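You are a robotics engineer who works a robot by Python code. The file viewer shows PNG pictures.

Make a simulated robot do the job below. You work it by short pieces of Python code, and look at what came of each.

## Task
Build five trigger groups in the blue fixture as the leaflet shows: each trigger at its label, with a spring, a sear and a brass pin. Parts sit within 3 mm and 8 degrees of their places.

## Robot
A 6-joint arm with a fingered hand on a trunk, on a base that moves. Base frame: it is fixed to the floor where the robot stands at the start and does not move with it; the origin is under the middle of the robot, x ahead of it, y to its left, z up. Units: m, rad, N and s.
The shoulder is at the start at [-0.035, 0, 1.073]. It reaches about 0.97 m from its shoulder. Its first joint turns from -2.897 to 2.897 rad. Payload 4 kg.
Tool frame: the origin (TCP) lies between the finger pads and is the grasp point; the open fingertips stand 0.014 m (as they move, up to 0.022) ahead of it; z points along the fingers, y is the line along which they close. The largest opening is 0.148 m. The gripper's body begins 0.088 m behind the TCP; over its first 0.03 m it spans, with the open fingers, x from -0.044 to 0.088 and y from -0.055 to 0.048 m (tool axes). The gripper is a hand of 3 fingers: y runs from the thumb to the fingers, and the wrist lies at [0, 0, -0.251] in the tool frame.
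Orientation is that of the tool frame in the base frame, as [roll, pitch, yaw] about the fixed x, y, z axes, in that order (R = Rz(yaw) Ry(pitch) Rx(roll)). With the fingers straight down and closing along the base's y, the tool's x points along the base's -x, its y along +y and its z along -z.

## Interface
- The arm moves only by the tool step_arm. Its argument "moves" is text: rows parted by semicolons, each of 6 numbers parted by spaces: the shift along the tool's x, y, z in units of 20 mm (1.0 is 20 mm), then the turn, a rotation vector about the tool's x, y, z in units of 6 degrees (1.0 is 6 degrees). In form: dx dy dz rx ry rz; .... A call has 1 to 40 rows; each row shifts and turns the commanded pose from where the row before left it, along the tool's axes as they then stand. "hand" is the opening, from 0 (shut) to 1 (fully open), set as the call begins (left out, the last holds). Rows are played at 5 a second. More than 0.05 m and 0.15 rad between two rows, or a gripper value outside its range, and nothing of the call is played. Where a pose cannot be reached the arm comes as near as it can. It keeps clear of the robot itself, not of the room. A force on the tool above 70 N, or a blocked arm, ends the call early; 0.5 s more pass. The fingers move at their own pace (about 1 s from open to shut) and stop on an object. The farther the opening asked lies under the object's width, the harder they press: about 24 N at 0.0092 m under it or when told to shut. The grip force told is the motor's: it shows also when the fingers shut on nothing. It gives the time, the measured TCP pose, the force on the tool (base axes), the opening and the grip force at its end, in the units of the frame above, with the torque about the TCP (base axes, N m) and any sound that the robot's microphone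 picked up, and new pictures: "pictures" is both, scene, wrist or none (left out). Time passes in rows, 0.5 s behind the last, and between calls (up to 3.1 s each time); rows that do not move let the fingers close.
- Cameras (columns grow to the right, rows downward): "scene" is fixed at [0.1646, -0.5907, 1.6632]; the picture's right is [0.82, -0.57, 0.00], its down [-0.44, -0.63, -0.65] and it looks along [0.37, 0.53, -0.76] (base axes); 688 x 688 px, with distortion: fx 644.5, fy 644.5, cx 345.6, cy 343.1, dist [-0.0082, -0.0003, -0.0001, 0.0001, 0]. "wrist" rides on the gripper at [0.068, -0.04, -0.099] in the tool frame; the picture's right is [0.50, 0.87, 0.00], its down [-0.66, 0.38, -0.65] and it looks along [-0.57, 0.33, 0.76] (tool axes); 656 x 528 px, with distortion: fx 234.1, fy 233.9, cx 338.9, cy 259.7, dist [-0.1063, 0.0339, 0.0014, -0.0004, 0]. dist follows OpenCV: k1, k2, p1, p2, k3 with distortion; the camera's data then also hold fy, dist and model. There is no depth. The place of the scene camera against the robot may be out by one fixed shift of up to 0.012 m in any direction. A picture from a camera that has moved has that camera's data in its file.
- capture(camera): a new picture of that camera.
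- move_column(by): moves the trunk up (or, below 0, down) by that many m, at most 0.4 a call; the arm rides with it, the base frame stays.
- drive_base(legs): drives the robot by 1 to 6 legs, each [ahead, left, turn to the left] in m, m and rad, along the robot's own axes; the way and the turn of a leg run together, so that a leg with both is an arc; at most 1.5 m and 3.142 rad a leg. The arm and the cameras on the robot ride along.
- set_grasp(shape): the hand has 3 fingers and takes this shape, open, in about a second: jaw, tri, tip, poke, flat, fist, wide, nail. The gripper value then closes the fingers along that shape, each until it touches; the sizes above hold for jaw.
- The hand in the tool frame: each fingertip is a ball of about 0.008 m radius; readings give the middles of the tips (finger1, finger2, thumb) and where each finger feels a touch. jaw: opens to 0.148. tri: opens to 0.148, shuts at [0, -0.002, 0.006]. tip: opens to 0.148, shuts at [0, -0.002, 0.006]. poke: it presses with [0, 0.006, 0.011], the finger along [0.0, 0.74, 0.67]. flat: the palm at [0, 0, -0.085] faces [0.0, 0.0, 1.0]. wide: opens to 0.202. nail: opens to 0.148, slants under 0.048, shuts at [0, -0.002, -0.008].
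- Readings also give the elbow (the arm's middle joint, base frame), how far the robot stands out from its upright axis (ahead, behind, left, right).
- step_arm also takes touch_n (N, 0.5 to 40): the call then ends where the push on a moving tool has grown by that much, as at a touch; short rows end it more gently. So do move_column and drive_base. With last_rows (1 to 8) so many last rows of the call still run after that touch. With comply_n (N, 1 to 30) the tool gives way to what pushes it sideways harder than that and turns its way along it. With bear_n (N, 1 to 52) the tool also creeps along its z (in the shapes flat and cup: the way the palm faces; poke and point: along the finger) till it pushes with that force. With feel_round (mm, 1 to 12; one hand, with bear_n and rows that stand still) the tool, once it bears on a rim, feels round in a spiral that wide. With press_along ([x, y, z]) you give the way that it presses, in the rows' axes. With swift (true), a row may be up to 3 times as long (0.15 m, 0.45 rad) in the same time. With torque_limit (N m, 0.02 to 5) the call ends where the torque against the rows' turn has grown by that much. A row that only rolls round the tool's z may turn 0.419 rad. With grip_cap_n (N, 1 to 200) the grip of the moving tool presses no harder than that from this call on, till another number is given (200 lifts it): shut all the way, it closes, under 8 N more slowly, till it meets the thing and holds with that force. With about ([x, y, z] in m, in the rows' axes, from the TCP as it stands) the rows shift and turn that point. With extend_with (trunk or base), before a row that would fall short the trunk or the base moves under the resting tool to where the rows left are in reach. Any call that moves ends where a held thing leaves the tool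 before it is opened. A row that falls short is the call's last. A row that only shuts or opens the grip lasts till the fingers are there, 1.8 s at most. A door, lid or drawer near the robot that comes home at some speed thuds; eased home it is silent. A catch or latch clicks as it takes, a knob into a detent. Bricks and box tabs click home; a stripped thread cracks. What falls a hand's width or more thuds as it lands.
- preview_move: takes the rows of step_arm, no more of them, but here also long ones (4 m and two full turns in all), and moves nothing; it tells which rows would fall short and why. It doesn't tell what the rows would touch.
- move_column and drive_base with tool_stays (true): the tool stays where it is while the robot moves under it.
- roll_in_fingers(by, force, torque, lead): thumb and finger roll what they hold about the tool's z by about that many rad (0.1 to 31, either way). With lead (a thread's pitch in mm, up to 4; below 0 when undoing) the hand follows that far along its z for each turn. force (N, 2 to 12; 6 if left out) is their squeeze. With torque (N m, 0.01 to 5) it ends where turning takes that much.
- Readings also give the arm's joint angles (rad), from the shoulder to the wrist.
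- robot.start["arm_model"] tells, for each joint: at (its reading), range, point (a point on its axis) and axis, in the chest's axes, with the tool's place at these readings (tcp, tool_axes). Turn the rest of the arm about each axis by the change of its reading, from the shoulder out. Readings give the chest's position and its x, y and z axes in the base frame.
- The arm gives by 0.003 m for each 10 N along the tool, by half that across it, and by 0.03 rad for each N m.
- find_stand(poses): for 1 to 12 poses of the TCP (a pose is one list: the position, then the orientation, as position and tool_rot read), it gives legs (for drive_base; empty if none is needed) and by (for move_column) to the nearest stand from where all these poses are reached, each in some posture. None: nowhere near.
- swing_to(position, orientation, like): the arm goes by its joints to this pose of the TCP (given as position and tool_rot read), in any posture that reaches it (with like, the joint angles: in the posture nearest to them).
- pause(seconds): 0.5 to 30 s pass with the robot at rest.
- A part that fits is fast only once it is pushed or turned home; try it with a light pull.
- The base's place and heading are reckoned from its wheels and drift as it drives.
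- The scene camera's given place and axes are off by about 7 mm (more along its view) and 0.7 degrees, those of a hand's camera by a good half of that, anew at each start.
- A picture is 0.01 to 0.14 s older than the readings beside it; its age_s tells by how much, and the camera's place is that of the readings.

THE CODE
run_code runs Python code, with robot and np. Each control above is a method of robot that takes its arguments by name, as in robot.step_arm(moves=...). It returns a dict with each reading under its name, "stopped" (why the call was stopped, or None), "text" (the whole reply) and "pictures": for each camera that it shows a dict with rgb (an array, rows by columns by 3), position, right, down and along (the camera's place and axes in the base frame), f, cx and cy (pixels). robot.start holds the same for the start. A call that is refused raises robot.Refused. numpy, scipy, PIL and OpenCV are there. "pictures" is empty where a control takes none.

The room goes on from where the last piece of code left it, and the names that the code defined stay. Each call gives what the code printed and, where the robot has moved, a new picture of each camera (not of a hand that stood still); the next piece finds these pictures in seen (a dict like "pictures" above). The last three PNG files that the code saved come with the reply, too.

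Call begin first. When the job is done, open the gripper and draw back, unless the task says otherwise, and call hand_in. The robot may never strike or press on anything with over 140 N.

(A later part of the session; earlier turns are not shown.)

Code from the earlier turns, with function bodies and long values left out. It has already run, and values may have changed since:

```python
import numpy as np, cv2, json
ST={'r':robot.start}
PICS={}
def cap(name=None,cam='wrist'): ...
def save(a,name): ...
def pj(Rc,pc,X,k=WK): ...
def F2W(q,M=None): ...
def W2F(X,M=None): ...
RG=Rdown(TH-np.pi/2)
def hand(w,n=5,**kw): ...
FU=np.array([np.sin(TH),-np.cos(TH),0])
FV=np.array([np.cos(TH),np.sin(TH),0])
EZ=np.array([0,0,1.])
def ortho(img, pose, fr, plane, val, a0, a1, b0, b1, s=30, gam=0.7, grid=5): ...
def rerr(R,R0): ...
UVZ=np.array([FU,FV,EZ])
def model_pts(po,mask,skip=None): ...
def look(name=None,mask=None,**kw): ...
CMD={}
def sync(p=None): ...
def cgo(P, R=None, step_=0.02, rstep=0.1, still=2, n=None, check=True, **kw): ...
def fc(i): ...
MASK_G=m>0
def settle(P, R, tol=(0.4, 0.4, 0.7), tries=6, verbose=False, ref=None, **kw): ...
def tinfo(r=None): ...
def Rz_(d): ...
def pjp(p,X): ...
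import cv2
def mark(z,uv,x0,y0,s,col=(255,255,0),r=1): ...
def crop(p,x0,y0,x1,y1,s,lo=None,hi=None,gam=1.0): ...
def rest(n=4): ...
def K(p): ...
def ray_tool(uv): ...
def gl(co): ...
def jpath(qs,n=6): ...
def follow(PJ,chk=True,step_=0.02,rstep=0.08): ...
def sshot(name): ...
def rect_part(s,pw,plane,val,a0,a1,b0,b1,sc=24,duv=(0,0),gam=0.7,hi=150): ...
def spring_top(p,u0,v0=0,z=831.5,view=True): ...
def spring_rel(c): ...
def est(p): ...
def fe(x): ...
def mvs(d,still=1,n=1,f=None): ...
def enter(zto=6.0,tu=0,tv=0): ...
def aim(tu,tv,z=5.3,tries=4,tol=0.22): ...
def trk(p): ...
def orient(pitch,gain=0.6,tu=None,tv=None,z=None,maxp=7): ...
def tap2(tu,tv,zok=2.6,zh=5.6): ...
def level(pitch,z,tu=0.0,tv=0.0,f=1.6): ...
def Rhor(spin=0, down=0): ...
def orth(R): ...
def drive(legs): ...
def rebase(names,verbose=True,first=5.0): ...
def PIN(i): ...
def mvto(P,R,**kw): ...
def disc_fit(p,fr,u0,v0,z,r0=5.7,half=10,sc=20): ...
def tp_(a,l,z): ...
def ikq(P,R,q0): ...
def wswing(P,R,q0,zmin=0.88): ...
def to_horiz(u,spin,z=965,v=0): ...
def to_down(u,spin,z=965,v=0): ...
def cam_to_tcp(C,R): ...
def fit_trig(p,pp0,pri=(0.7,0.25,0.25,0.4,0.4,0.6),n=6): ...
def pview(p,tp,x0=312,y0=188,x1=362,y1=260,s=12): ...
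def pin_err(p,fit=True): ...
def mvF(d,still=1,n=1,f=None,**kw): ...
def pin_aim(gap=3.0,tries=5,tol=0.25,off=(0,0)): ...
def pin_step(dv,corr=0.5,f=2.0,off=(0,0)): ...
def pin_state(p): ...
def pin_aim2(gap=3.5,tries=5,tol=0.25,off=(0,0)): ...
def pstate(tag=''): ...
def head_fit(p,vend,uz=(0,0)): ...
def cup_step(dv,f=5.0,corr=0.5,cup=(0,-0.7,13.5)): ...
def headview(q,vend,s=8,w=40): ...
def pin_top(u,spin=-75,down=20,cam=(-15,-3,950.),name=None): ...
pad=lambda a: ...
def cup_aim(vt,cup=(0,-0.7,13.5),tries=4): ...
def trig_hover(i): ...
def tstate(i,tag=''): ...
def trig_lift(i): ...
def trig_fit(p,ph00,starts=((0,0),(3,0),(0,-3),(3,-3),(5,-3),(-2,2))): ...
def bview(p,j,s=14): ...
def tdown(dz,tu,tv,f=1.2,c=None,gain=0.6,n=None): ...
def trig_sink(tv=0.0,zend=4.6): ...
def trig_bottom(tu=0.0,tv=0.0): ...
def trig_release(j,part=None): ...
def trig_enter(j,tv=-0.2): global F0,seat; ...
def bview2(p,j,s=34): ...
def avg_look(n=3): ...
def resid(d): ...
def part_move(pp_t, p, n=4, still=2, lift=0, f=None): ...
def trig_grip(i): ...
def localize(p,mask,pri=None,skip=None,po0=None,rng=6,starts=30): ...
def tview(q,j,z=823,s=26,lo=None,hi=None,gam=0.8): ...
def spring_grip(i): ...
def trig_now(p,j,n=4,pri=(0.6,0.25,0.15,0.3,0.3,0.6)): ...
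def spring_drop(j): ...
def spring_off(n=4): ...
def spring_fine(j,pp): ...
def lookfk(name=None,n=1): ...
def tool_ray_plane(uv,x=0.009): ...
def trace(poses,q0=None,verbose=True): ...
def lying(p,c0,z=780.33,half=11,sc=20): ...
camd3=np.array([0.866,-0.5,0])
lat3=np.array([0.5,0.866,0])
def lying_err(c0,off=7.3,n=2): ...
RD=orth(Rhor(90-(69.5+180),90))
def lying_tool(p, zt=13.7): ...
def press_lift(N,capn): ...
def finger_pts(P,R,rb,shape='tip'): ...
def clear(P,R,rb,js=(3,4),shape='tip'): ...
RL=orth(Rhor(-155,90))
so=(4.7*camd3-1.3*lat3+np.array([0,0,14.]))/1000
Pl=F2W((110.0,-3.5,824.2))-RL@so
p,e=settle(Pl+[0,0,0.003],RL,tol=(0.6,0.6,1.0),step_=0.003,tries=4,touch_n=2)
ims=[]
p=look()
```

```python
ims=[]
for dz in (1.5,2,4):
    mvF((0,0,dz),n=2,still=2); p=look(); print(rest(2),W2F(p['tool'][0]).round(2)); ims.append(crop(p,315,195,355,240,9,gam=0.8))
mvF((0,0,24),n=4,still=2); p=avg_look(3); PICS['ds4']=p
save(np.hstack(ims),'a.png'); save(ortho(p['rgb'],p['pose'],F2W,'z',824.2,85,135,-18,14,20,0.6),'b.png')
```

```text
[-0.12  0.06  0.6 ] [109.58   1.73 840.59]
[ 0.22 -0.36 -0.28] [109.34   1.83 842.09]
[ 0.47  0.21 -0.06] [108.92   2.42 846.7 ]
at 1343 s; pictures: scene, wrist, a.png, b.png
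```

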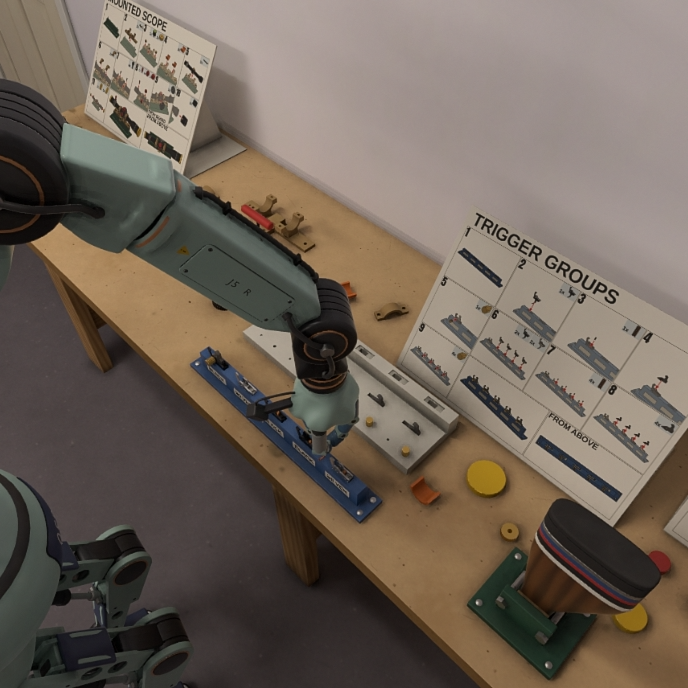

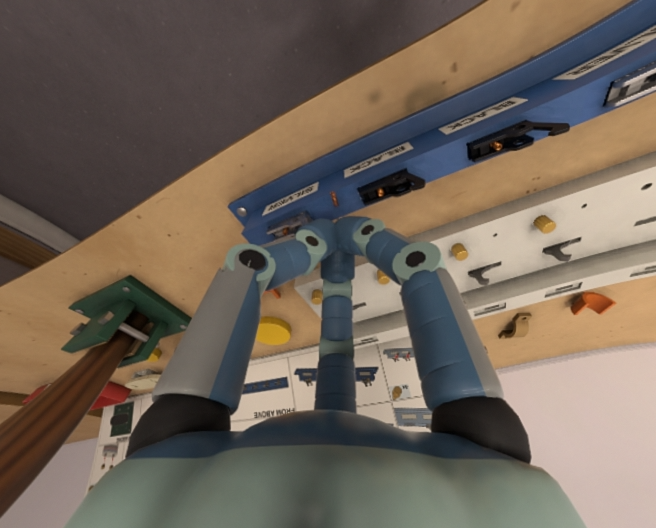

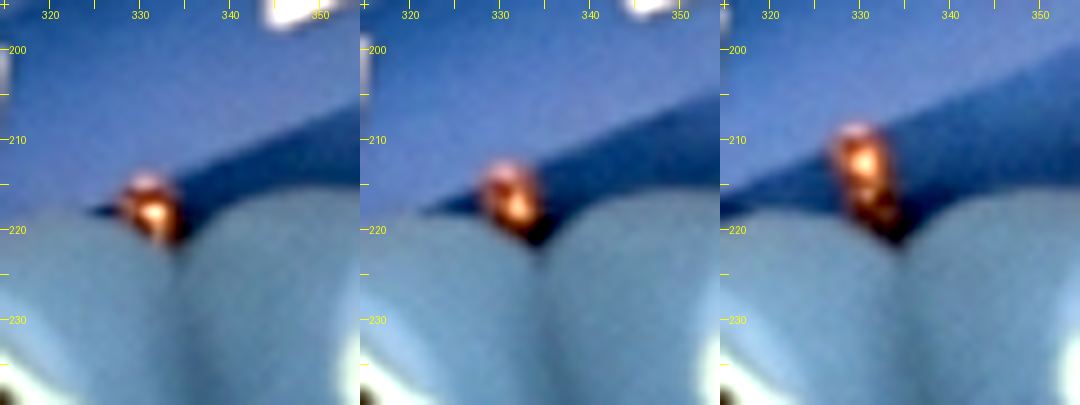

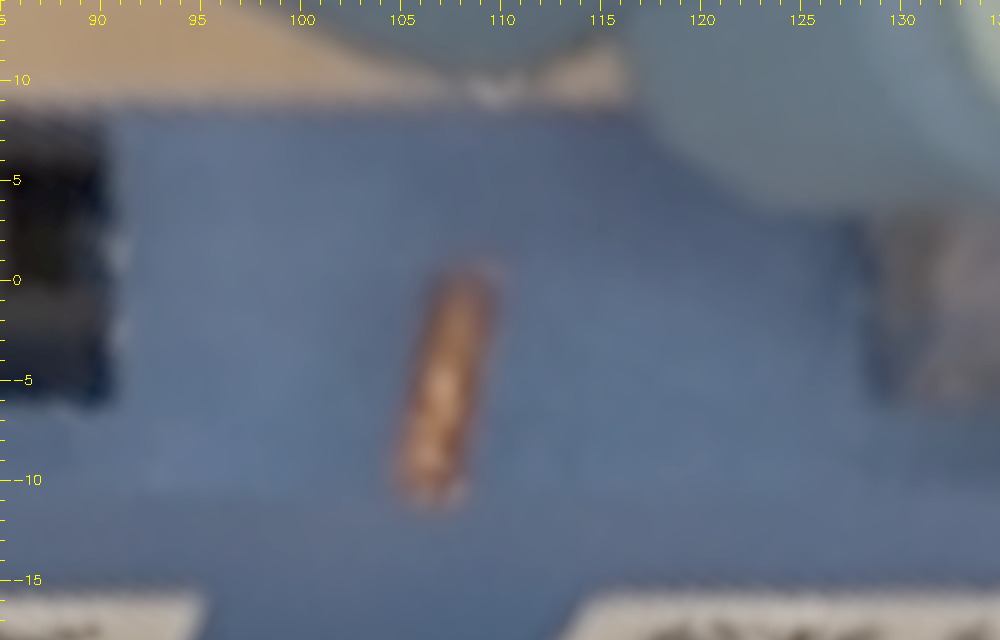

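```python
Y=Rz_(-10); RH=Y@orth(Rhor(180,9))
way=[(F2W((108,-10,930)),orth(Rhor(-100,90))),(F2W((108,-20,930)),Y@orth(Rhor(10,90))),(F2W((108,-30,930)),Y@orth(Rhor(10,45))),(F2W((108,-35,925)),Y@orth(Rhor(60,15))),(F2W((108,-35,915)),Y@orth(Rhor(150,9))),(F2W((104,-38,890)),RH),(F2W((102,-38,845)),RH),(F2W((106,-15,836)),RH)]
q,ok=trace([(CMD['P'],CMD['R'])]+way)
```

```text
[108. -10. 930.] [ 0.38  0.31  0.    1.86  0.09  0.82 -0.27] min|q6| 0.71 True
[108. -20. 930.] [0.39 0.29 0.   1.89 0.09 0.81 1.81] min|q6| 0.81 True
[108. -30. 930.] [ 0.62  0.17  0.    2.47  2.14  0.61 -0.36] min|q6| 0.35 True
[108. -35. 925.] [ 0.74  0.57  0.    2.6   2.4   1.5  -0.02] min|q6| 0.68 False
[108. -35. 915.] [0.74 0.7  0.   2.57 2.39 1.68 1.48] min|q6| 1.5 False
[104. -38. 890.] [0.72 0.8  0.   2.55 2.4  1.74 1.95] min|q6| 1.69 False
[102. -38. 845.] [0.7  0.95 0.   2.48 2.41 1.8  1.9 ] min|q6| 1.77 False
[106. -15. 836.] [0.64 0.96 0.   2.42 2.48 1.77 1.95] min|q6| 1.77 False
at 1343 s; pictures: none, as the robot has not moved
```

```python
cgo(F2W((108,0,930)),RL,still=0); cgo(F2W((100,100,930)),RG,still=1)
r=drive([[-0.10,0,0]])
p=cap('bk2'); rebase(['bk2']); p=sync(); print(W2F(p['tool'][0]).round(1),p['q'])
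q,ok=trace([(CMD['P'],CMD['R'])]+way)
```

```text
position: [0.4121, -0.142, 0.9304]
    robot x, y, heading: [-0.1052, 0.0014, -0.006]
    chest position: [-0.1726, 0.0019, 1.0782]
    chest axes: [[0.9858, -0.0057, -0.1681], [0.0057, 1.0, 0.0], [0.168, -0.001, 0.9858]]
0 bk2 {'n': 577, 'inl': 0.88, 'd': [-0.0, 0.4, 0.0, 1.0, -2.8, -2.3], 'sd': [0.37, 0.57, 0.52]} [ 0.2 -0.2  0.2] [ 1.5 -3.4  0.1]
1 bk2 {'n': 579, 'inl': 0.88, 'd': [0.3, 0.6, -0.4, 0.2, -1.5, -1.2], 'sd': [0.24, 0.39, 0.39]} [0.3 0.1 0.7] [ 1.1 -1.5  0.1]
2 bk2 {'n': 579, 'inl': 0.87, 'd': [0.0, 0.5, -0.5, 0.1, -1.4, -1.1], 'sd': [0.24, 0.38, 0.39]} [0.  0.  0.7] [ 1.1 -1.4  0.1]
BASE [ 0.0021 -0.0015  0.    ] [0.     0.     0.0029]
[ 82.3   2.2 929.5] {'n': 578, 'inl': 0.88, 'd': [0.1, 0.6, -0.6, 0.1, -1.0, -1.0], 'sd': [0.19, 0.3, 0.31]}
[108. -10. 930.] [ 0.31  0.52  0.    1.47  0.06  0.99 -0.18] min|q6| 0.98 True
[108. -20. 930.] [0.32 0.5  0.   1.52 0.06 0.97 1.91] min|q6| 0.97 True
[108. -30. 930.] [ 0.47  0.3   0.    2.2   2.13  0.46 -0.2 ] min|q6| 0.31 True
[108. -35. 925.] [0.54 0.57 0.   2.37 2.57 1.3  0.11] min|q6| 0.53 True
[108. -35. 915.] [0.54 0.68 0.   2.35 2.59 1.48 1.63] min|q6| 1.31 True
[104. -38. 890.] [0.53 0.75 0.   2.34 2.6  1.54 2.12] min|q6| 1.49 True
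[102. -38. 845.] [0.51 0.89 0.   2.27 2.62 1.6  2.08] min|q6| 1.57 True
[106. -15. 836.] [0.48 0.91 0.   2.2  2.65 1.56 2.11] min|q6| 1.56 True
at 1352 s; pictures: scene, wrist
```

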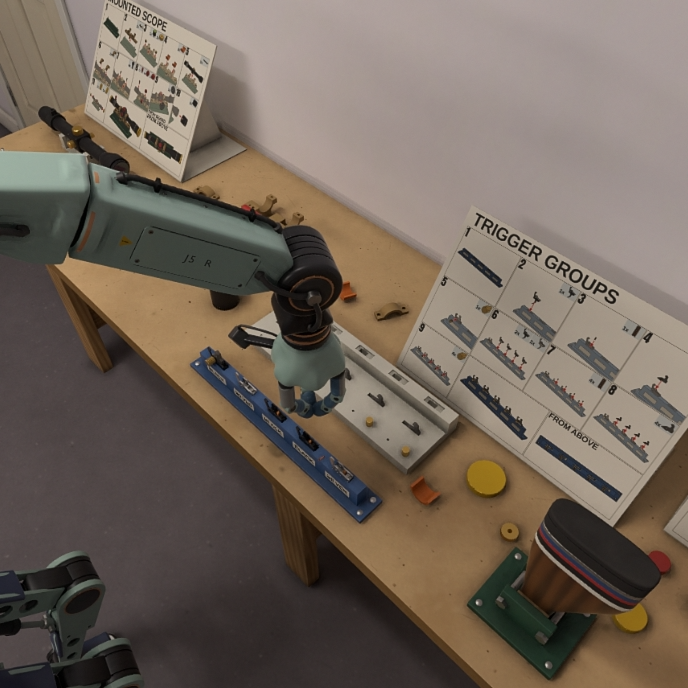

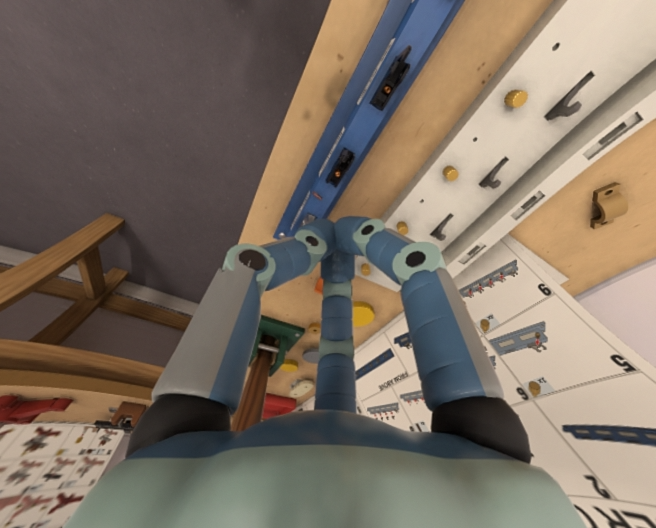

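```python
for P_,R_ in way[:-1]:
    cgo(P_,R_,still=0,rstep=0.09 if abs(R_[2,2])>0.6 and abs(R_[2,2])<0.8 else 0.12); print(W2F(P_).round(0),ST['r']['joint angles'])
rest(2); p=look('ds5'); print(p['q'],p.get('uscan'),W2F(p['tool'][0]).round(2),W2F(p['pose'][1]).round(1))
X,D=model_pts(p['pose'],MASK_G); im=cv2.resize(p['rgb'],None,fx=2,fy=2,interpolation=cv2.INTER_CUBIC)
for q_ in pj(*p['pose'],X): cv2.circle(im,(int(q_[0]*2+0.5),int(q_[1]*2+0.5)),1,(0,255,0),-1)
save(im[:700],'a.png')
```

```text
[108. -10. 930.] [0.314, 0.518, 0.0, 1.477, 0.061, 0.988, -0.173]
[108. -20. 930.] [0.321, 0.501, 0.0, 1.504, 0.063, 0.981, 1.915]
[108. -30. 930.] [0.468, 0.291, 0.0, 2.203, 2.129, 0.45, -0.197]
[108. -35. 925.] [0.536, 0.559, 0.0, 2.368, 2.58, 1.293, 0.115]
[108. -35. 915.] [0.534, 0.672, 0.0, 2.351, 2.601, 1.485, 1.634]
[104. -38. 890.] [0.529, 0.745, 0.0, 2.335, 2.601, 1.525, 2.124]
[102. -38. 845.] [0.517, 0.883, 0.0, 2.269, 2.615, 1.588, 2.084]
{'n': 122, 'inl': 0.86, 'd': [-0.1, -0.0, -0.4, 0.1, -0.2, 0.6], 'sd': [0.42, 0.91, 0.1]} (np.float64(-0.2), np.float64(0.4), np.float64(0.4)) [102.89 -36.24 845.05] [  81.8 -144.9  781.6]
at 1374 s; pictures: scene, wrist, a.png
```

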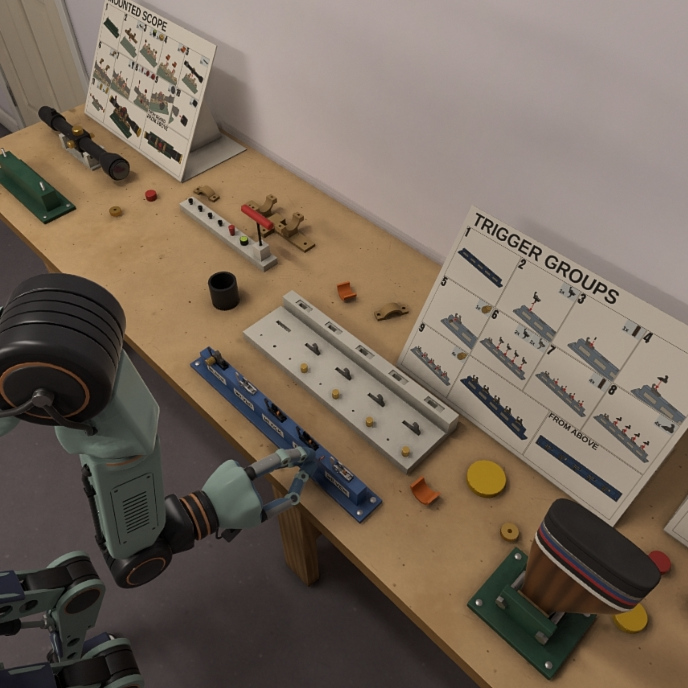

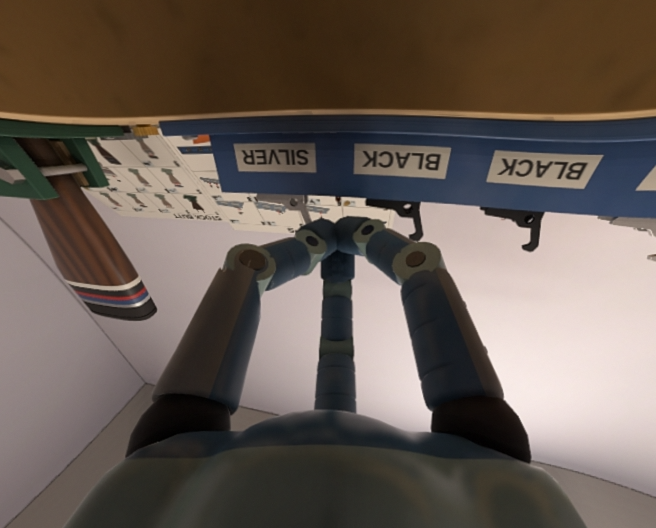

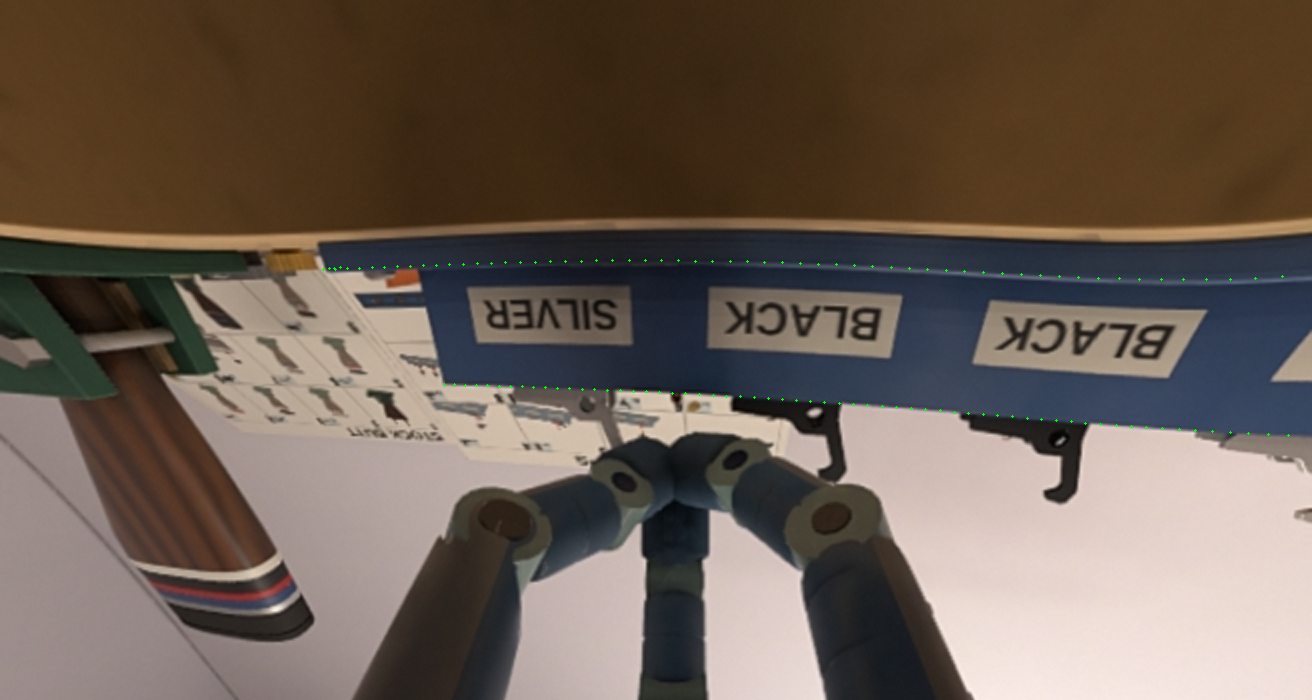

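```python
ims=[]
for n,j in (('ds4',3),('pin0_c',1),('pin0_d',1),('ds5',3)):
    q=PICS[n]; ims.append(ortho(q['rgb'],q['pose'],F2W,'v',-10.2,fc(j)-34,fc(j)+34,790,826,11,0.7))
save(np.vstack([np.hstack(ims[:2]),np.hstack(ims[2:])]),'a.png')
```

```text
at 1374 s; pictures: a.png
```

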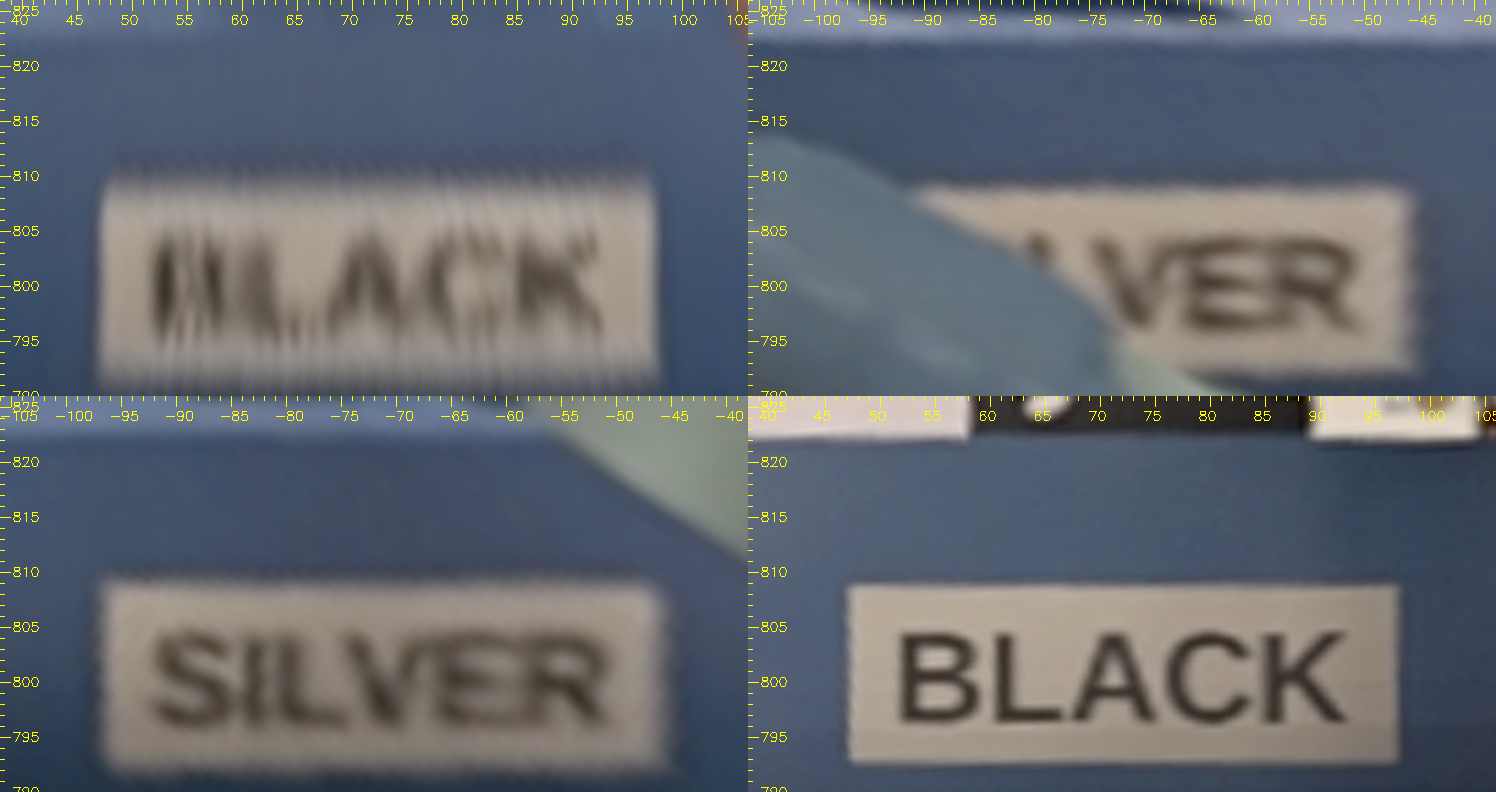

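```python
model_pts0=model_pts if 'model_pts0' not in globals() else model_pts0
def label_pts():
    X=[];D=[]
    for j in range(5):
        for u in np.linspace(-23,23,16):
            for z in (792.7,808.75): X.append((fc(j)+u,-10.3,z)); D.append(FU)
        for z in np.linspace(794.2,807.2,9):
            for u in (-25,25): X.append((fc(j)+u,-10.3,z)); D.append(EZ)
    for z in np.linspace(790,820,12):
        for u in (-185.03,185.03): X.append((u,-10.04,z)); D.append(EZ)
    return F2W(np.array(X)),np.array(D,float)
LBX,LBD=label_pts()
def model_pts(po,mask,skip=None):
    X,D=model_pts0(po,mask,skip); c=W2F(po[1])
    if c[1]<-55:
        cc=(LBX-po[1])@po[0].T; uv=pj(*po,LBX)
        ok=(cc[:,2]>0.02)&(np.hypot(cc[:,0],cc[:,1])<1.8*cc[:,2])&(uv[:,0]>8)&(uv[:,0]<648)&(uv[:,1]>8)&(uv[:,1]<520)
        ok[ok]&=~mask[uv[ok,1].astype(int),uv[ok,0].astype(int)]
        X=np.vstack([X,LBX[ok]]); D=np.vstack([D,LBD[ok]])
    return X,D
for n in ('pin0_c','pin0_d','ds4'):
    q=dict(PICS[n]); t0=q['tool'][0].copy(); localize(q,MASK_G,po0=q['pose']); print(n,(UVZ@(q['tool'][0]-t0)*1000).round(2),q['q'])
p=avg_look(3); print(p['q'],W2F(p['tool'][0]).round(2),(rerr(p['tool'][1],RH)*0.0573).round(2))
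def spr_view(p,A=(106.5,-10.4,824.2),B=(108.3,-0.2,824.2),x0=312,y0=185,x1=362,y1=245,s=12):
    z=crop(p,x0,y0,x1,y1,s,lo=0,hi=170,gam=0.6); t=np.linspace(0,6.283,16)
    for Q,col in ((A,(255,0,0)),(B,(0,255,0))):
        z=mark(z,pjp(p,F2W(np.array([[Q[0]+1.72*np.cos(a),Q[1],Q[2]+1.72*np.sin(a)] for a in t]))),x0,y0,s,r=1,col=col)
    return z
save(spr_view(p),'a.png')
```

```text
pin0_c [ 0.07 -0.03 -0.  ] {'n': 612, 'inl': 0.81, 'd': [0.0, 0.2, 0.0, -0.8, -0.2, 0.3], 'sd': [0.27, 0.17, 0.17]}
pin0_d [-0.47  0.12 -0.06] {'n': 737, 'inl': 0.83, 'd': [-0.4, -0.5, -0.2, 1.0, -0.8, -0.2], 'sd': [0.22, 0.17, 0.24]}
ds4 [-0.24 -0.01  0.06] {'n': 698, 'inl': 0.9, 'd': [0.3, -0.0, -0.1, -0.0, 0.6, -0.1], 'sd': [0.1, 0.15, 0.21]}
{'n': 289, 'inl': 0.88, 'd': [-0.2, 0.4, -1.3, -0.2, -0.1, 0.6], 'sd': [0.21, 0.14, 0.07]} [102.89 -37.24 844.9 ] [-0.36 -0.17  0.21]
at 1377 s; pictures: a.png
```

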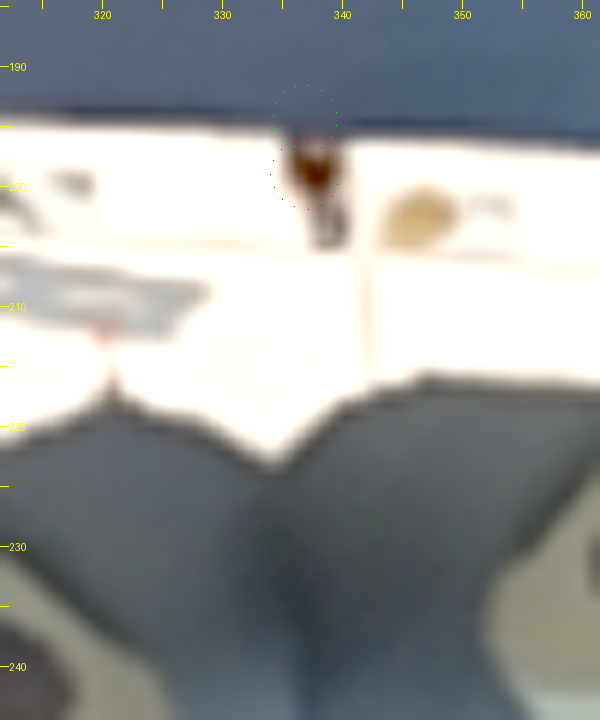

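```python
hand(0.06,3); hand(0.0,6,grip_cap_n=24); print(tinfo(),ST['r']['fingertips'])
t=np.array(ST['r']['fingertips'])*1000; mid=(t[0]+t[2])/2; print('pair middle: axial',(mid@camd3).round(2),'lat',(mid@lat3).round(2),'dist',np.linalg.norm(t[0]-t[2]).round(1))
bm=(8*np.array([0,0,1.])+4.0*camd3-0.3*lat3)/1000
Pp=F2W((106.5,-8.4,831.6))-RH@bm; print(W2F(Pp).round(2),clear(Pp,RH,8.3))
p,e=settle(Pp+[0,0,0.006],RH,tol=(0.5,0.5,0.8),step_=0.006,tries=6); print(e.round(2),rest(2))
p=avg_look(3); save(spr_view(p,y0=195,y1=255),'a.png')
```

```text
t 1381.5 r [6.  6.4 5. ] w 0.0 gf 23.9 touch None [[0.0048, 0.0036, 0.0055], [-0.0057, 0.0029, 0.0061], [-0.0002, -0.005, 0.0059]]
pair middle: axial 2.34 lat 0.54 dist 10.0
[104.94 -15.51 836.8 ] [np.float64(1.7), np.float64(6.9)]
[ 0.18  0.04 -0.1 ] [ 0.15 -0.01  0.16]
at 1384 s; pictures: scene, wrist, a.png
```

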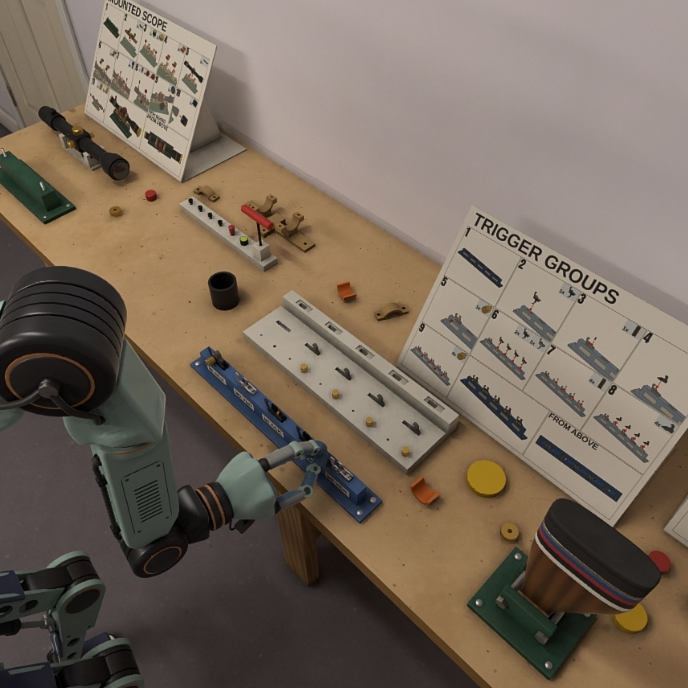

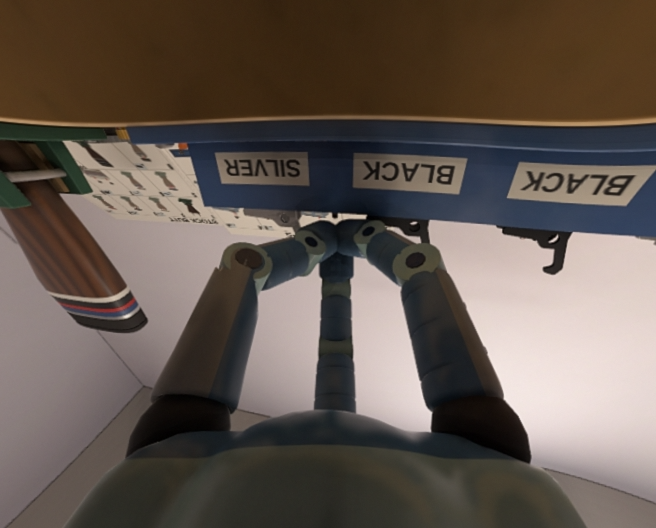

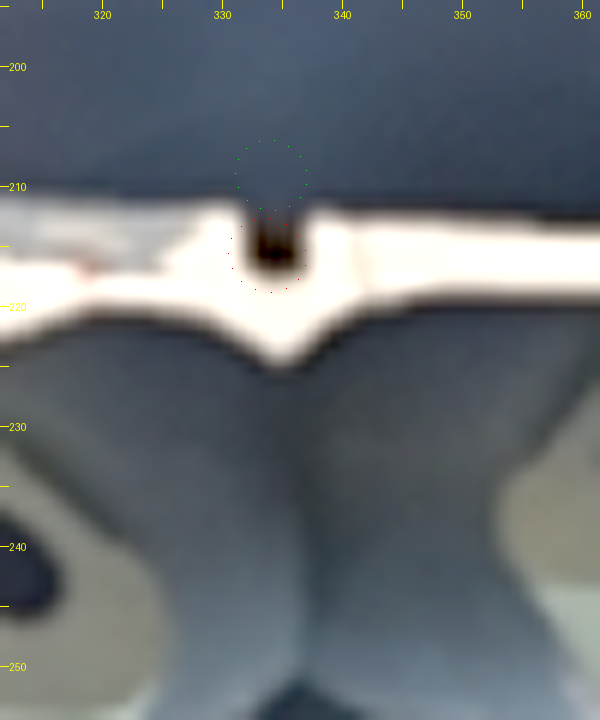

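```python
ims=[]; tgtF=W2F(Pp)
for k in range(12):
    p=look(); e=tgtF-W2F(p['tool'][0]); g=np.clip(e,-0.6,0.6)*0.5*(np.abs(e)>0.2); g[2]=-1.1
    mvF(g,n=1,still=1); fo=rest(2); p=look(); print(fo,W2F(p['tool'][0]).round(2),ST['r']['fingertips'])
    if k>=3: ims.append(crop(p,318,205,352,240,8,lo=0,hi=150,gam=0.5))
    if fo[2]>4.0: break
save(np.hstack(ims[-6:]),'a.png')
```

```text
[-0.42  0.03  0.2 ] [105.15 -15.5  841.13] [[0.0048, 0.0036, 0.0055], [-0.0057, 0.0029, 0.0061], [-0.0002, -0.005, 0.0059]]
[ 0.01 -0.1  -0.15] [104.43 -16.26 840.15] [[0.0048, 0.0036, 0.0055], [-0.0057, 0.0029, 0.0061], [-0.0002, -0.005, 0.0059]]
[-0.15 -0.02  0.14] [104.96 -14.91 839.26] [[0.0048, 0.0036, 0.0055], [-0.0057, 0.0029, 0.0061], [-0.0002, -0.005, 0.0059]]
[ 0.03 -0.05 -0.03] [105.31 -15.48 838.19] [[0.0048, 0.0036, 0.0055], [-0.0057, 0.0029, 0.0061], [-0.0002, -0.005, 0.0059]]
[ 0.04 -0.03  0.08] [104.31 -15.85 837.29] [[0.0048, 0.0036, 0.0055], [-0.0057, 0.0029, 0.0061], [-0.0002, -0.005, 0.0059]]
[ 0.19 -0.06 -0.01] [103.77 -15.32 836.49] [[0.0048, 0.0036, 0.0055], [-0.0057, 0.0029, 0.0061], [-0.0002, -0.005, 0.0059]]
[-0.3  -0.05  1.57] [105.1  -15.63 835.64] [[0.005, 0.001, 0.0052], [-0.0054, 0.0031, 0.0053], [-0.0002, -0.0046, 0.005]]
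[-0.69 -0.87  3.82] [105.38 -15.53 835.25] [[0.005, 0.001, 0.0052], [-0.0056, 0.0044, 0.0067], [-0.0002, -0.0046, 0.005]]
[ 0.05 -0.54  5.62] [104.6  -14.81 835.09] [[0.005, 0.001, 0.0052], [-0.0056, 0.0044, 0.0067], [-0.0002, -0.0046, 0.005]]
at 1396 s; pictures: scene, wrist, a.png
```

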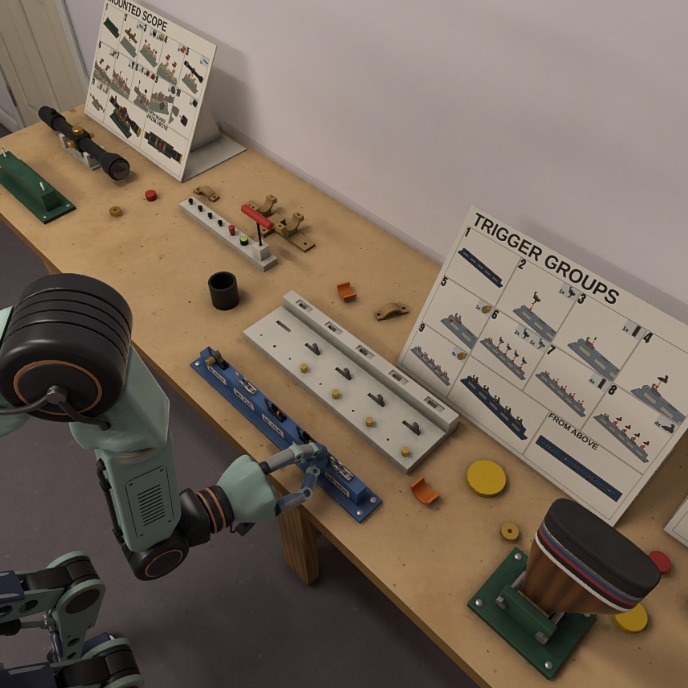

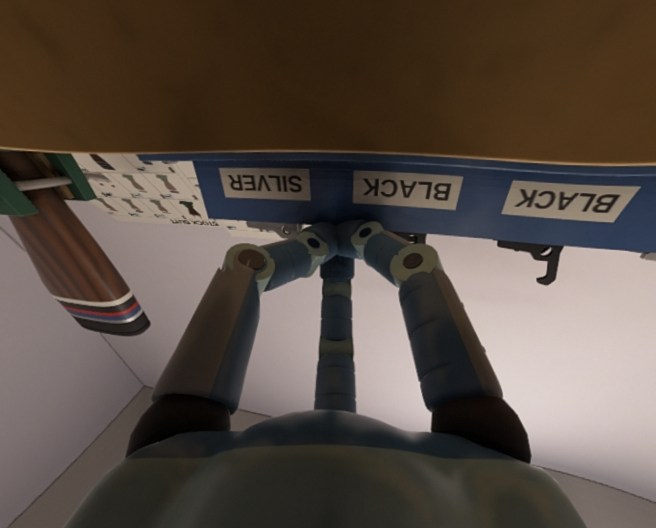

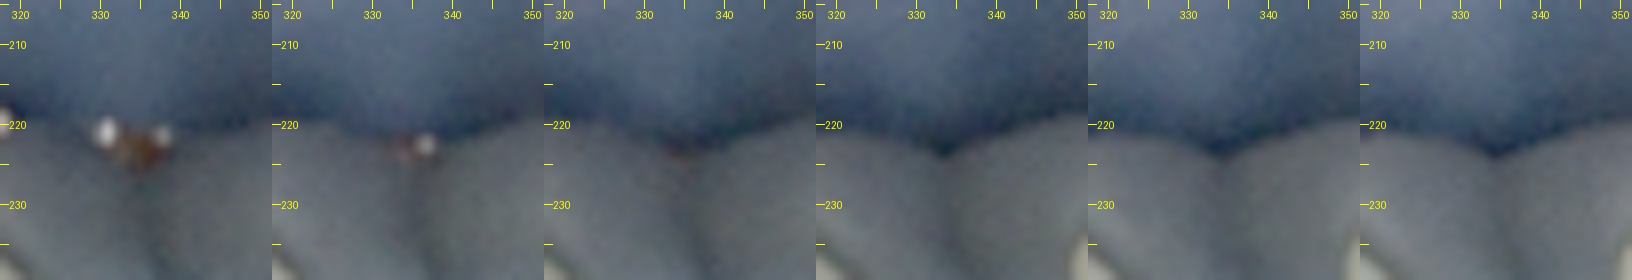

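```python
ims=[]
for k in range(6):
    mvF((0,0,1.6),n=2,still=1); fo=rest(2); p=avg_look(2); print(fo,W2F(p['tool'][0]).round(2),ST['r']['fingertips'])
    if k>=2: ims.append(crop(p,318,200,352,240,11,lo=0,hi=200,gam=0.5))
save(np.hstack(ims),'a.png')
```

```text
[-0.46 -0.15  4.34] [104.48 -14.93 835.24] [[0.005, 0.001, 0.0052], [-0.0056, 0.0044, 0.0067], [-0.0002, -0.0046, 0.005]]
[0.04 0.1  1.21] [105.12 -16.08 835.66] [[0.005, 0.001, 0.0052], [-0.0043, 0.0036, 0.0062], [-0.0002, -0.0046, 0.005]]
[-0.    0.2  -0.17] [105.49 -15.66 837.27] [[0.0043, 0.001, 0.0053], [-0.0043, 0.0036, 0.0062], [-0.0002, -0.0046, 0.005]]
[-0.1   0.07 -0.07] [106.11 -14.92 838.95] [[0.0043, 0.001, 0.0053], [-0.0043, 0.0036, 0.0062], [-0.0002, -0.0046, 0.005]]
[-0.06 -0.13 -0.2 ] [105.73 -15.43 840.44] [[0.0043, 0.001, 0.0053], [-0.0043, 0.0036, 0.0062], [-0.0002, -0.0046, 0.005]]
[-0.08  0.   -0.24] [104.83 -14.23 842.46] [[0.0043, 0.001, 0.0053], [-0.0043, 0.0036, 0.0062], [-0.0002, -0.0046, 0.005]]
at 1404 s; pictures: scene, wrist, a.png
```

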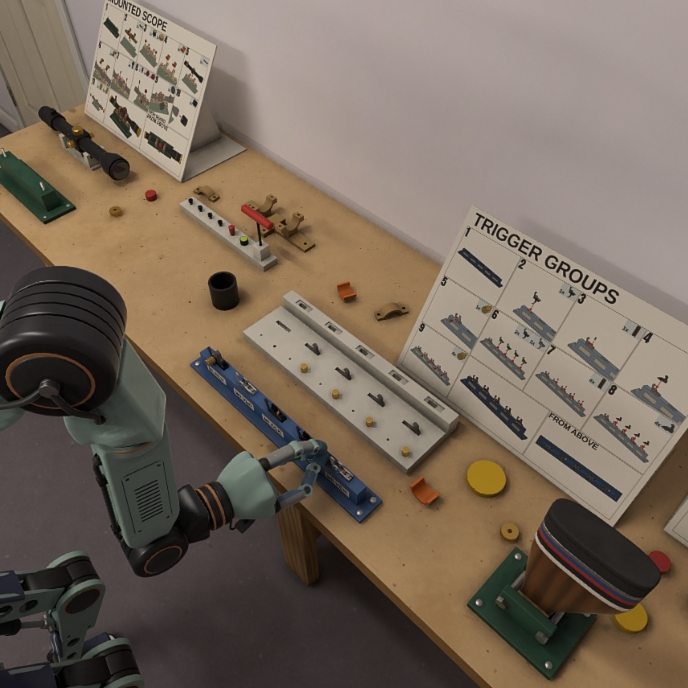

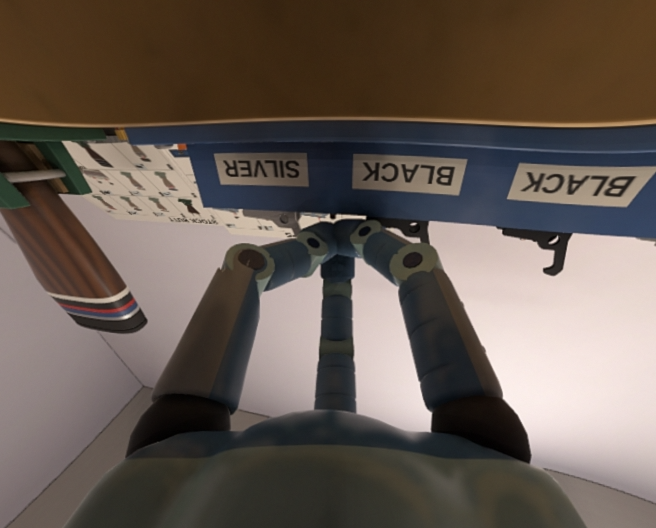

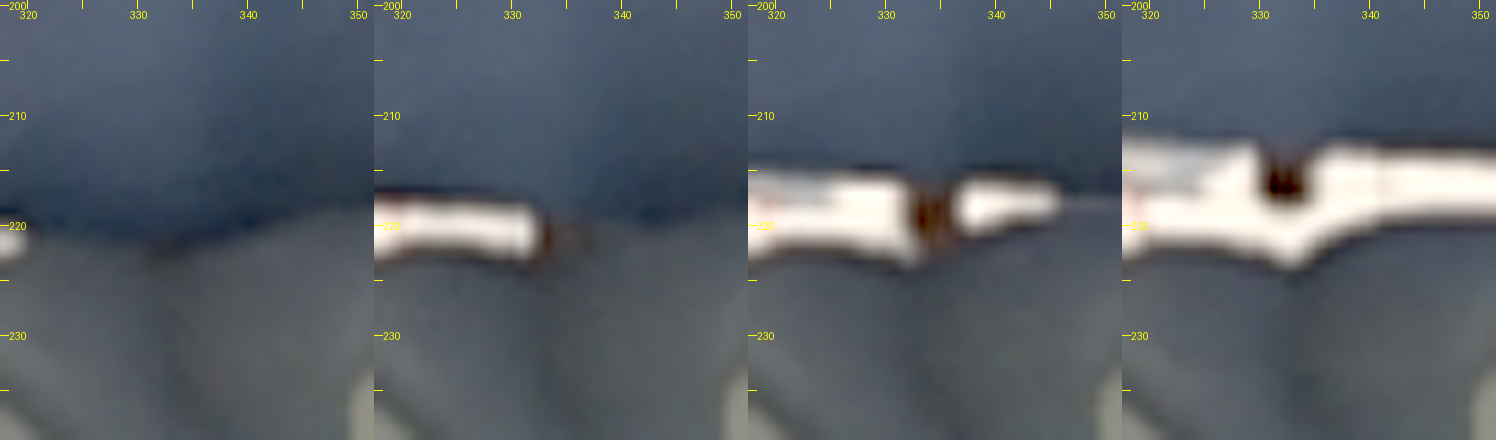

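```python
def spr_u(p,v=-9.8):
    c=pjp(p,F2W(np.array([[107.,v,824.4]])))[0]; y=int(round(c[1])); row=p['rgb'][y-1:y+1,int(c[0])-9:int(c[0])+10].astype(float).mean((0,2))
    w=np.clip(np.percentile(row,75)*0.7-row,0,None); x=int(c[0])-9+(w*np.arange(len(w))).sum()/w.sum()
    c2=pjp(p,F2W(np.array([[108.,v,824.4]])))[0]; return 107+(x-c[0])/(c2[0]-c[0])
print(spr_u(p))
mvF((0,0,2),still=0); hand(0.06,3); hand(0.0,6,grip_cap_n=24); print(tinfo(),ST['r']['fingertips'])
uA=spr_u(avg_look(2)); print(uA)
Pp=F2W((uA+0.4,-6.3,831.6))-RH@bm; print(W2F(Pp).round(2),clear(Pp,RH,8.3))
p,e=settle(Pp+[0,0,0.005],RH,tol=(0.5,0.5,0.8),step_=0.006,tries=6); print(e.round(2),rest(2))
p=avg_look(3); save(spr_view(p,A=(uA,-9.8,824.2),B=(uA+1.8,0.3,824.2),y0=195,y1=255),'a.png')
```

```text
107.28668721347618
t 1407.9 r [6.2 5.6 4.6] w 0.0 gf 24.5 touch None [[0.0047, 0.0041, 0.0054], [-0.0045, 0.0033, 0.0057], [0.0002, -0.0046, 0.0062]]
106.98351642927992
[105.83 -13.41 836.8 ] [np.float64(1.4), np.float64(5.5)]
[ 0.47 -0.15  0.03] [ 0.06 -0.02  0.11]
at 1409 s; pictures: scene, wrist, a.png
```

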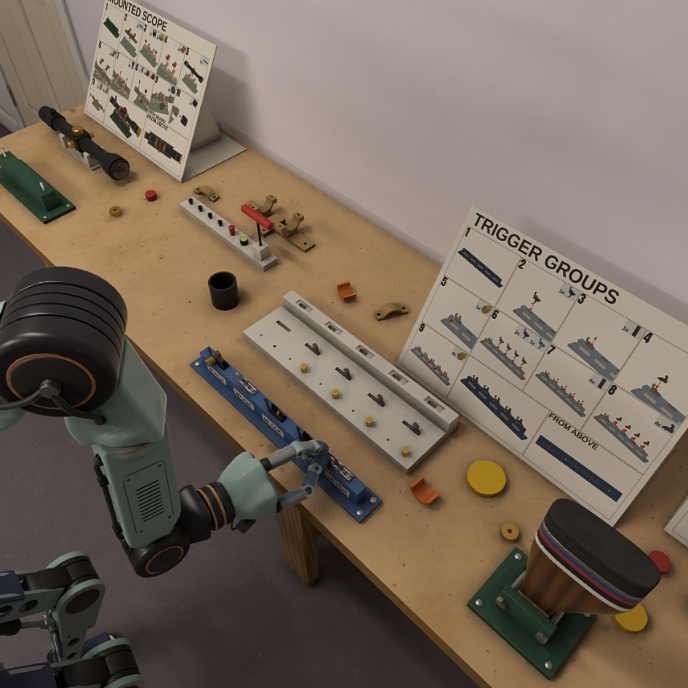

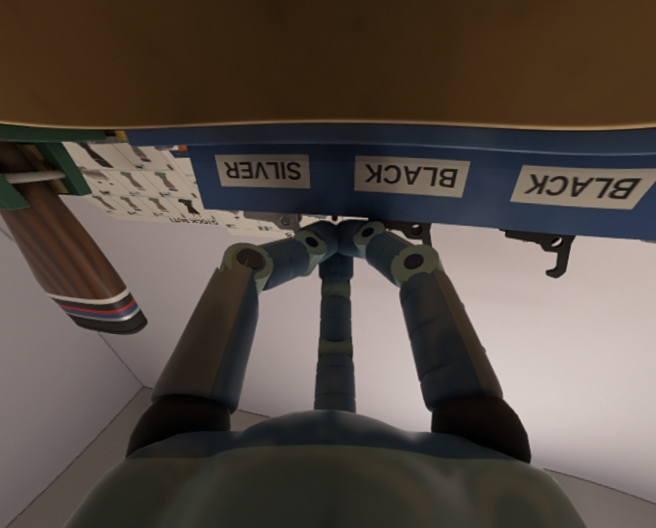

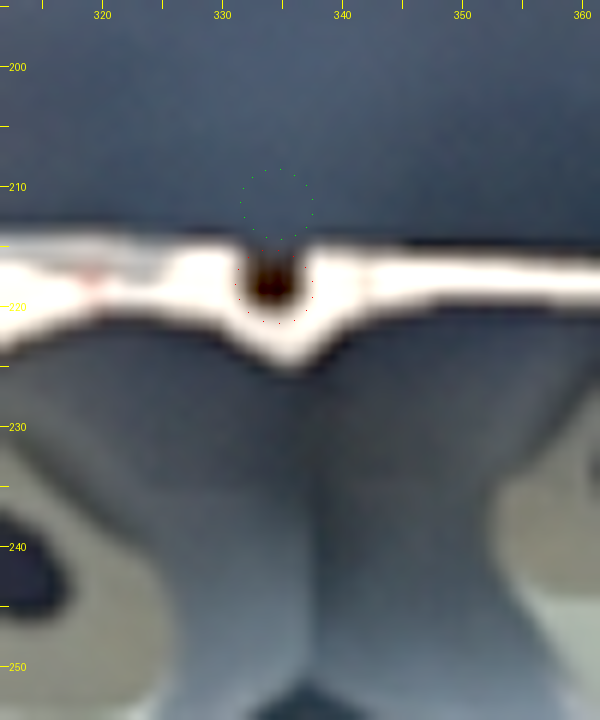

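```python
def hpress(tgtF,N=8.5):
    ims=[]
    for k in range(14):
        p=look(); e=tgtF-W2F(p['tool'][0]); g=np.clip(e,-0.6,0.6)*0.5*(np.abs(e)>0.2); g[2]=-1.1 if k<5 else -1.5
        if k>0 and fo[2]>1: g[:2]=0
        mvF(g,n=1,still=1); fo=rest(2); p=look(); print(fo,W2F(p['tool'][0]).round(2),(np.array(ST['r']['fingertips'])*1000).round(1).tolist())
        if k>=2: ims.append(crop(p,320,208,350,238,8,lo=0,hi=110,gam=0.6))
        if fo[2]>N: break
    a=np.hstack(ims[-6:]); ims=[]
    for k in range(10):
        mvF((0,0,1.8),n=2,still=0); fo=rest(2); p=avg_look(2); z=W2F(p['tool'][0])[2]; print(fo,W2F(p['tool'][0]).round(2),(np.array(ST['r']['fingertips'])*1000).round(1).tolist())
        if fo[2]<0.8: ims.append(crop(p,318,200,352,240,11,lo=0,hi=200,gam=0.5))
        if z>841: break
    return a,np.hstack(ims[-4:])
tgtF=W2F(Pp)+[1.0,0,0]
mvF((0.6,0,0),still=2)
a,b=hpress(tgtF); save(a,'a.png'); save(b,'b.png')
```

```text
[ 0.27  0.4  -0.15] [106.48 -12.69 840.87] [[4.7, 4.1, 5.4], [-4.5, 3.3, 5.7], [0.2, -4.6, 6.2]]
[-0.11 -0.17 -0.3 ] [106.5  -12.76 839.88] [[4.7, 4.1, 5.4], [-4.5, 3.3, 5.7], [0.2, -4.6, 6.2]]
[-0.1  -0.05  0.09] [107.27 -13.54 837.89] [[4.7, 4.1, 5.4], [-4.5, 3.3, 5.7], [0.2, -4.6, 6.2]]
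[ 0.02 -0.1  -0.04] [106.65 -14.49 836.83] [[4.7, 4.1, 5.4], [-4.5, 3.3, 5.7], [0.2, -4.6, 6.2]]
[ 0.42 -0.65  1.65] [106.7  -13.56 836.18] [[4.7, 4.1, 5.4], [-5.8, 2.7, 6.3], [0.2, -4.6, 6.2]]
[ 0.61 -0.04  3.31] [106.67 -13.67 835.81] [[3.5, 4.1, 6.0], [-5.8, 2.7, 6.3], [0.2, -4.6, 6.2]]
[-0.39 -0.61  4.25] [106.45 -14.19 834.95] [[2.7, 2.1, 6.0], [-6.3, 2.9, 6.0], [0.4, -4.0, 4.7]]
[ 0.23 -0.51  7.3 ] [106.42 -14.47 834.29] [[2.7, 2.1, 6.0], [-6.3, 2.9, 6.0], [0.4, -4.0, 4.7]]
[ 0.33 -3.14 10.79] [106.44 -14.3  833.83] [[1.7, 3.0, 5.7], [-6.3, 2.9, 6.0], [0.4, -4.0, 4.7]]
[ 0.16 -2.42  7.63] [106.27 -14.27 834.24] [[2.7, 2.6, 5.0], [-6.3, 2.9, 6.0], [0.4, -4.0, 4.7]]
[-0.97 -1.57  4.88] [106.43 -14.31 834.59] [[2.7, 2.6, 5.0], [-6.3, 2.9, 6.0], [0.4, -4.0, 4.7]]
[-0.21 -0.04  1.24] [106.7  -14.12 835.36] [[4.0, 1.8, 5.6], [-6.3, 2.9, 6.0], [0.4, -4.0, 4.7]]
[ 0.06 -0.01 -0.14] [106.98 -13.9  836.93] [[4.0, 1.8, 5.6], [-6.3, 2.9, 6.0], [0.4, -4.0, 4.7]]
[ 0.02 -0.23 -0.03] [107.72 -12.97 838.57] [[4.0, 1.8, 5.6], [-6.3, 2.9, 6.0], [0.4, -4.0, 4.7]]
[-0.13  0.26  0.36] [107.88 -12.62 840.72] [[4.0, 1.8, 5.6], [-6.3, 2.9, 6.0], [0.4, -4.0, 4.7]]
[-0.23 -0.37  0.11] [107.69 -12.75 842.62] [[4.0, 1.8, 5.6], [-6.3, 2.9, 6.0], [0.4, -4.0, 4.7]]
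at 1431 s; pictures: scene, wrist, a.png, b.png
```

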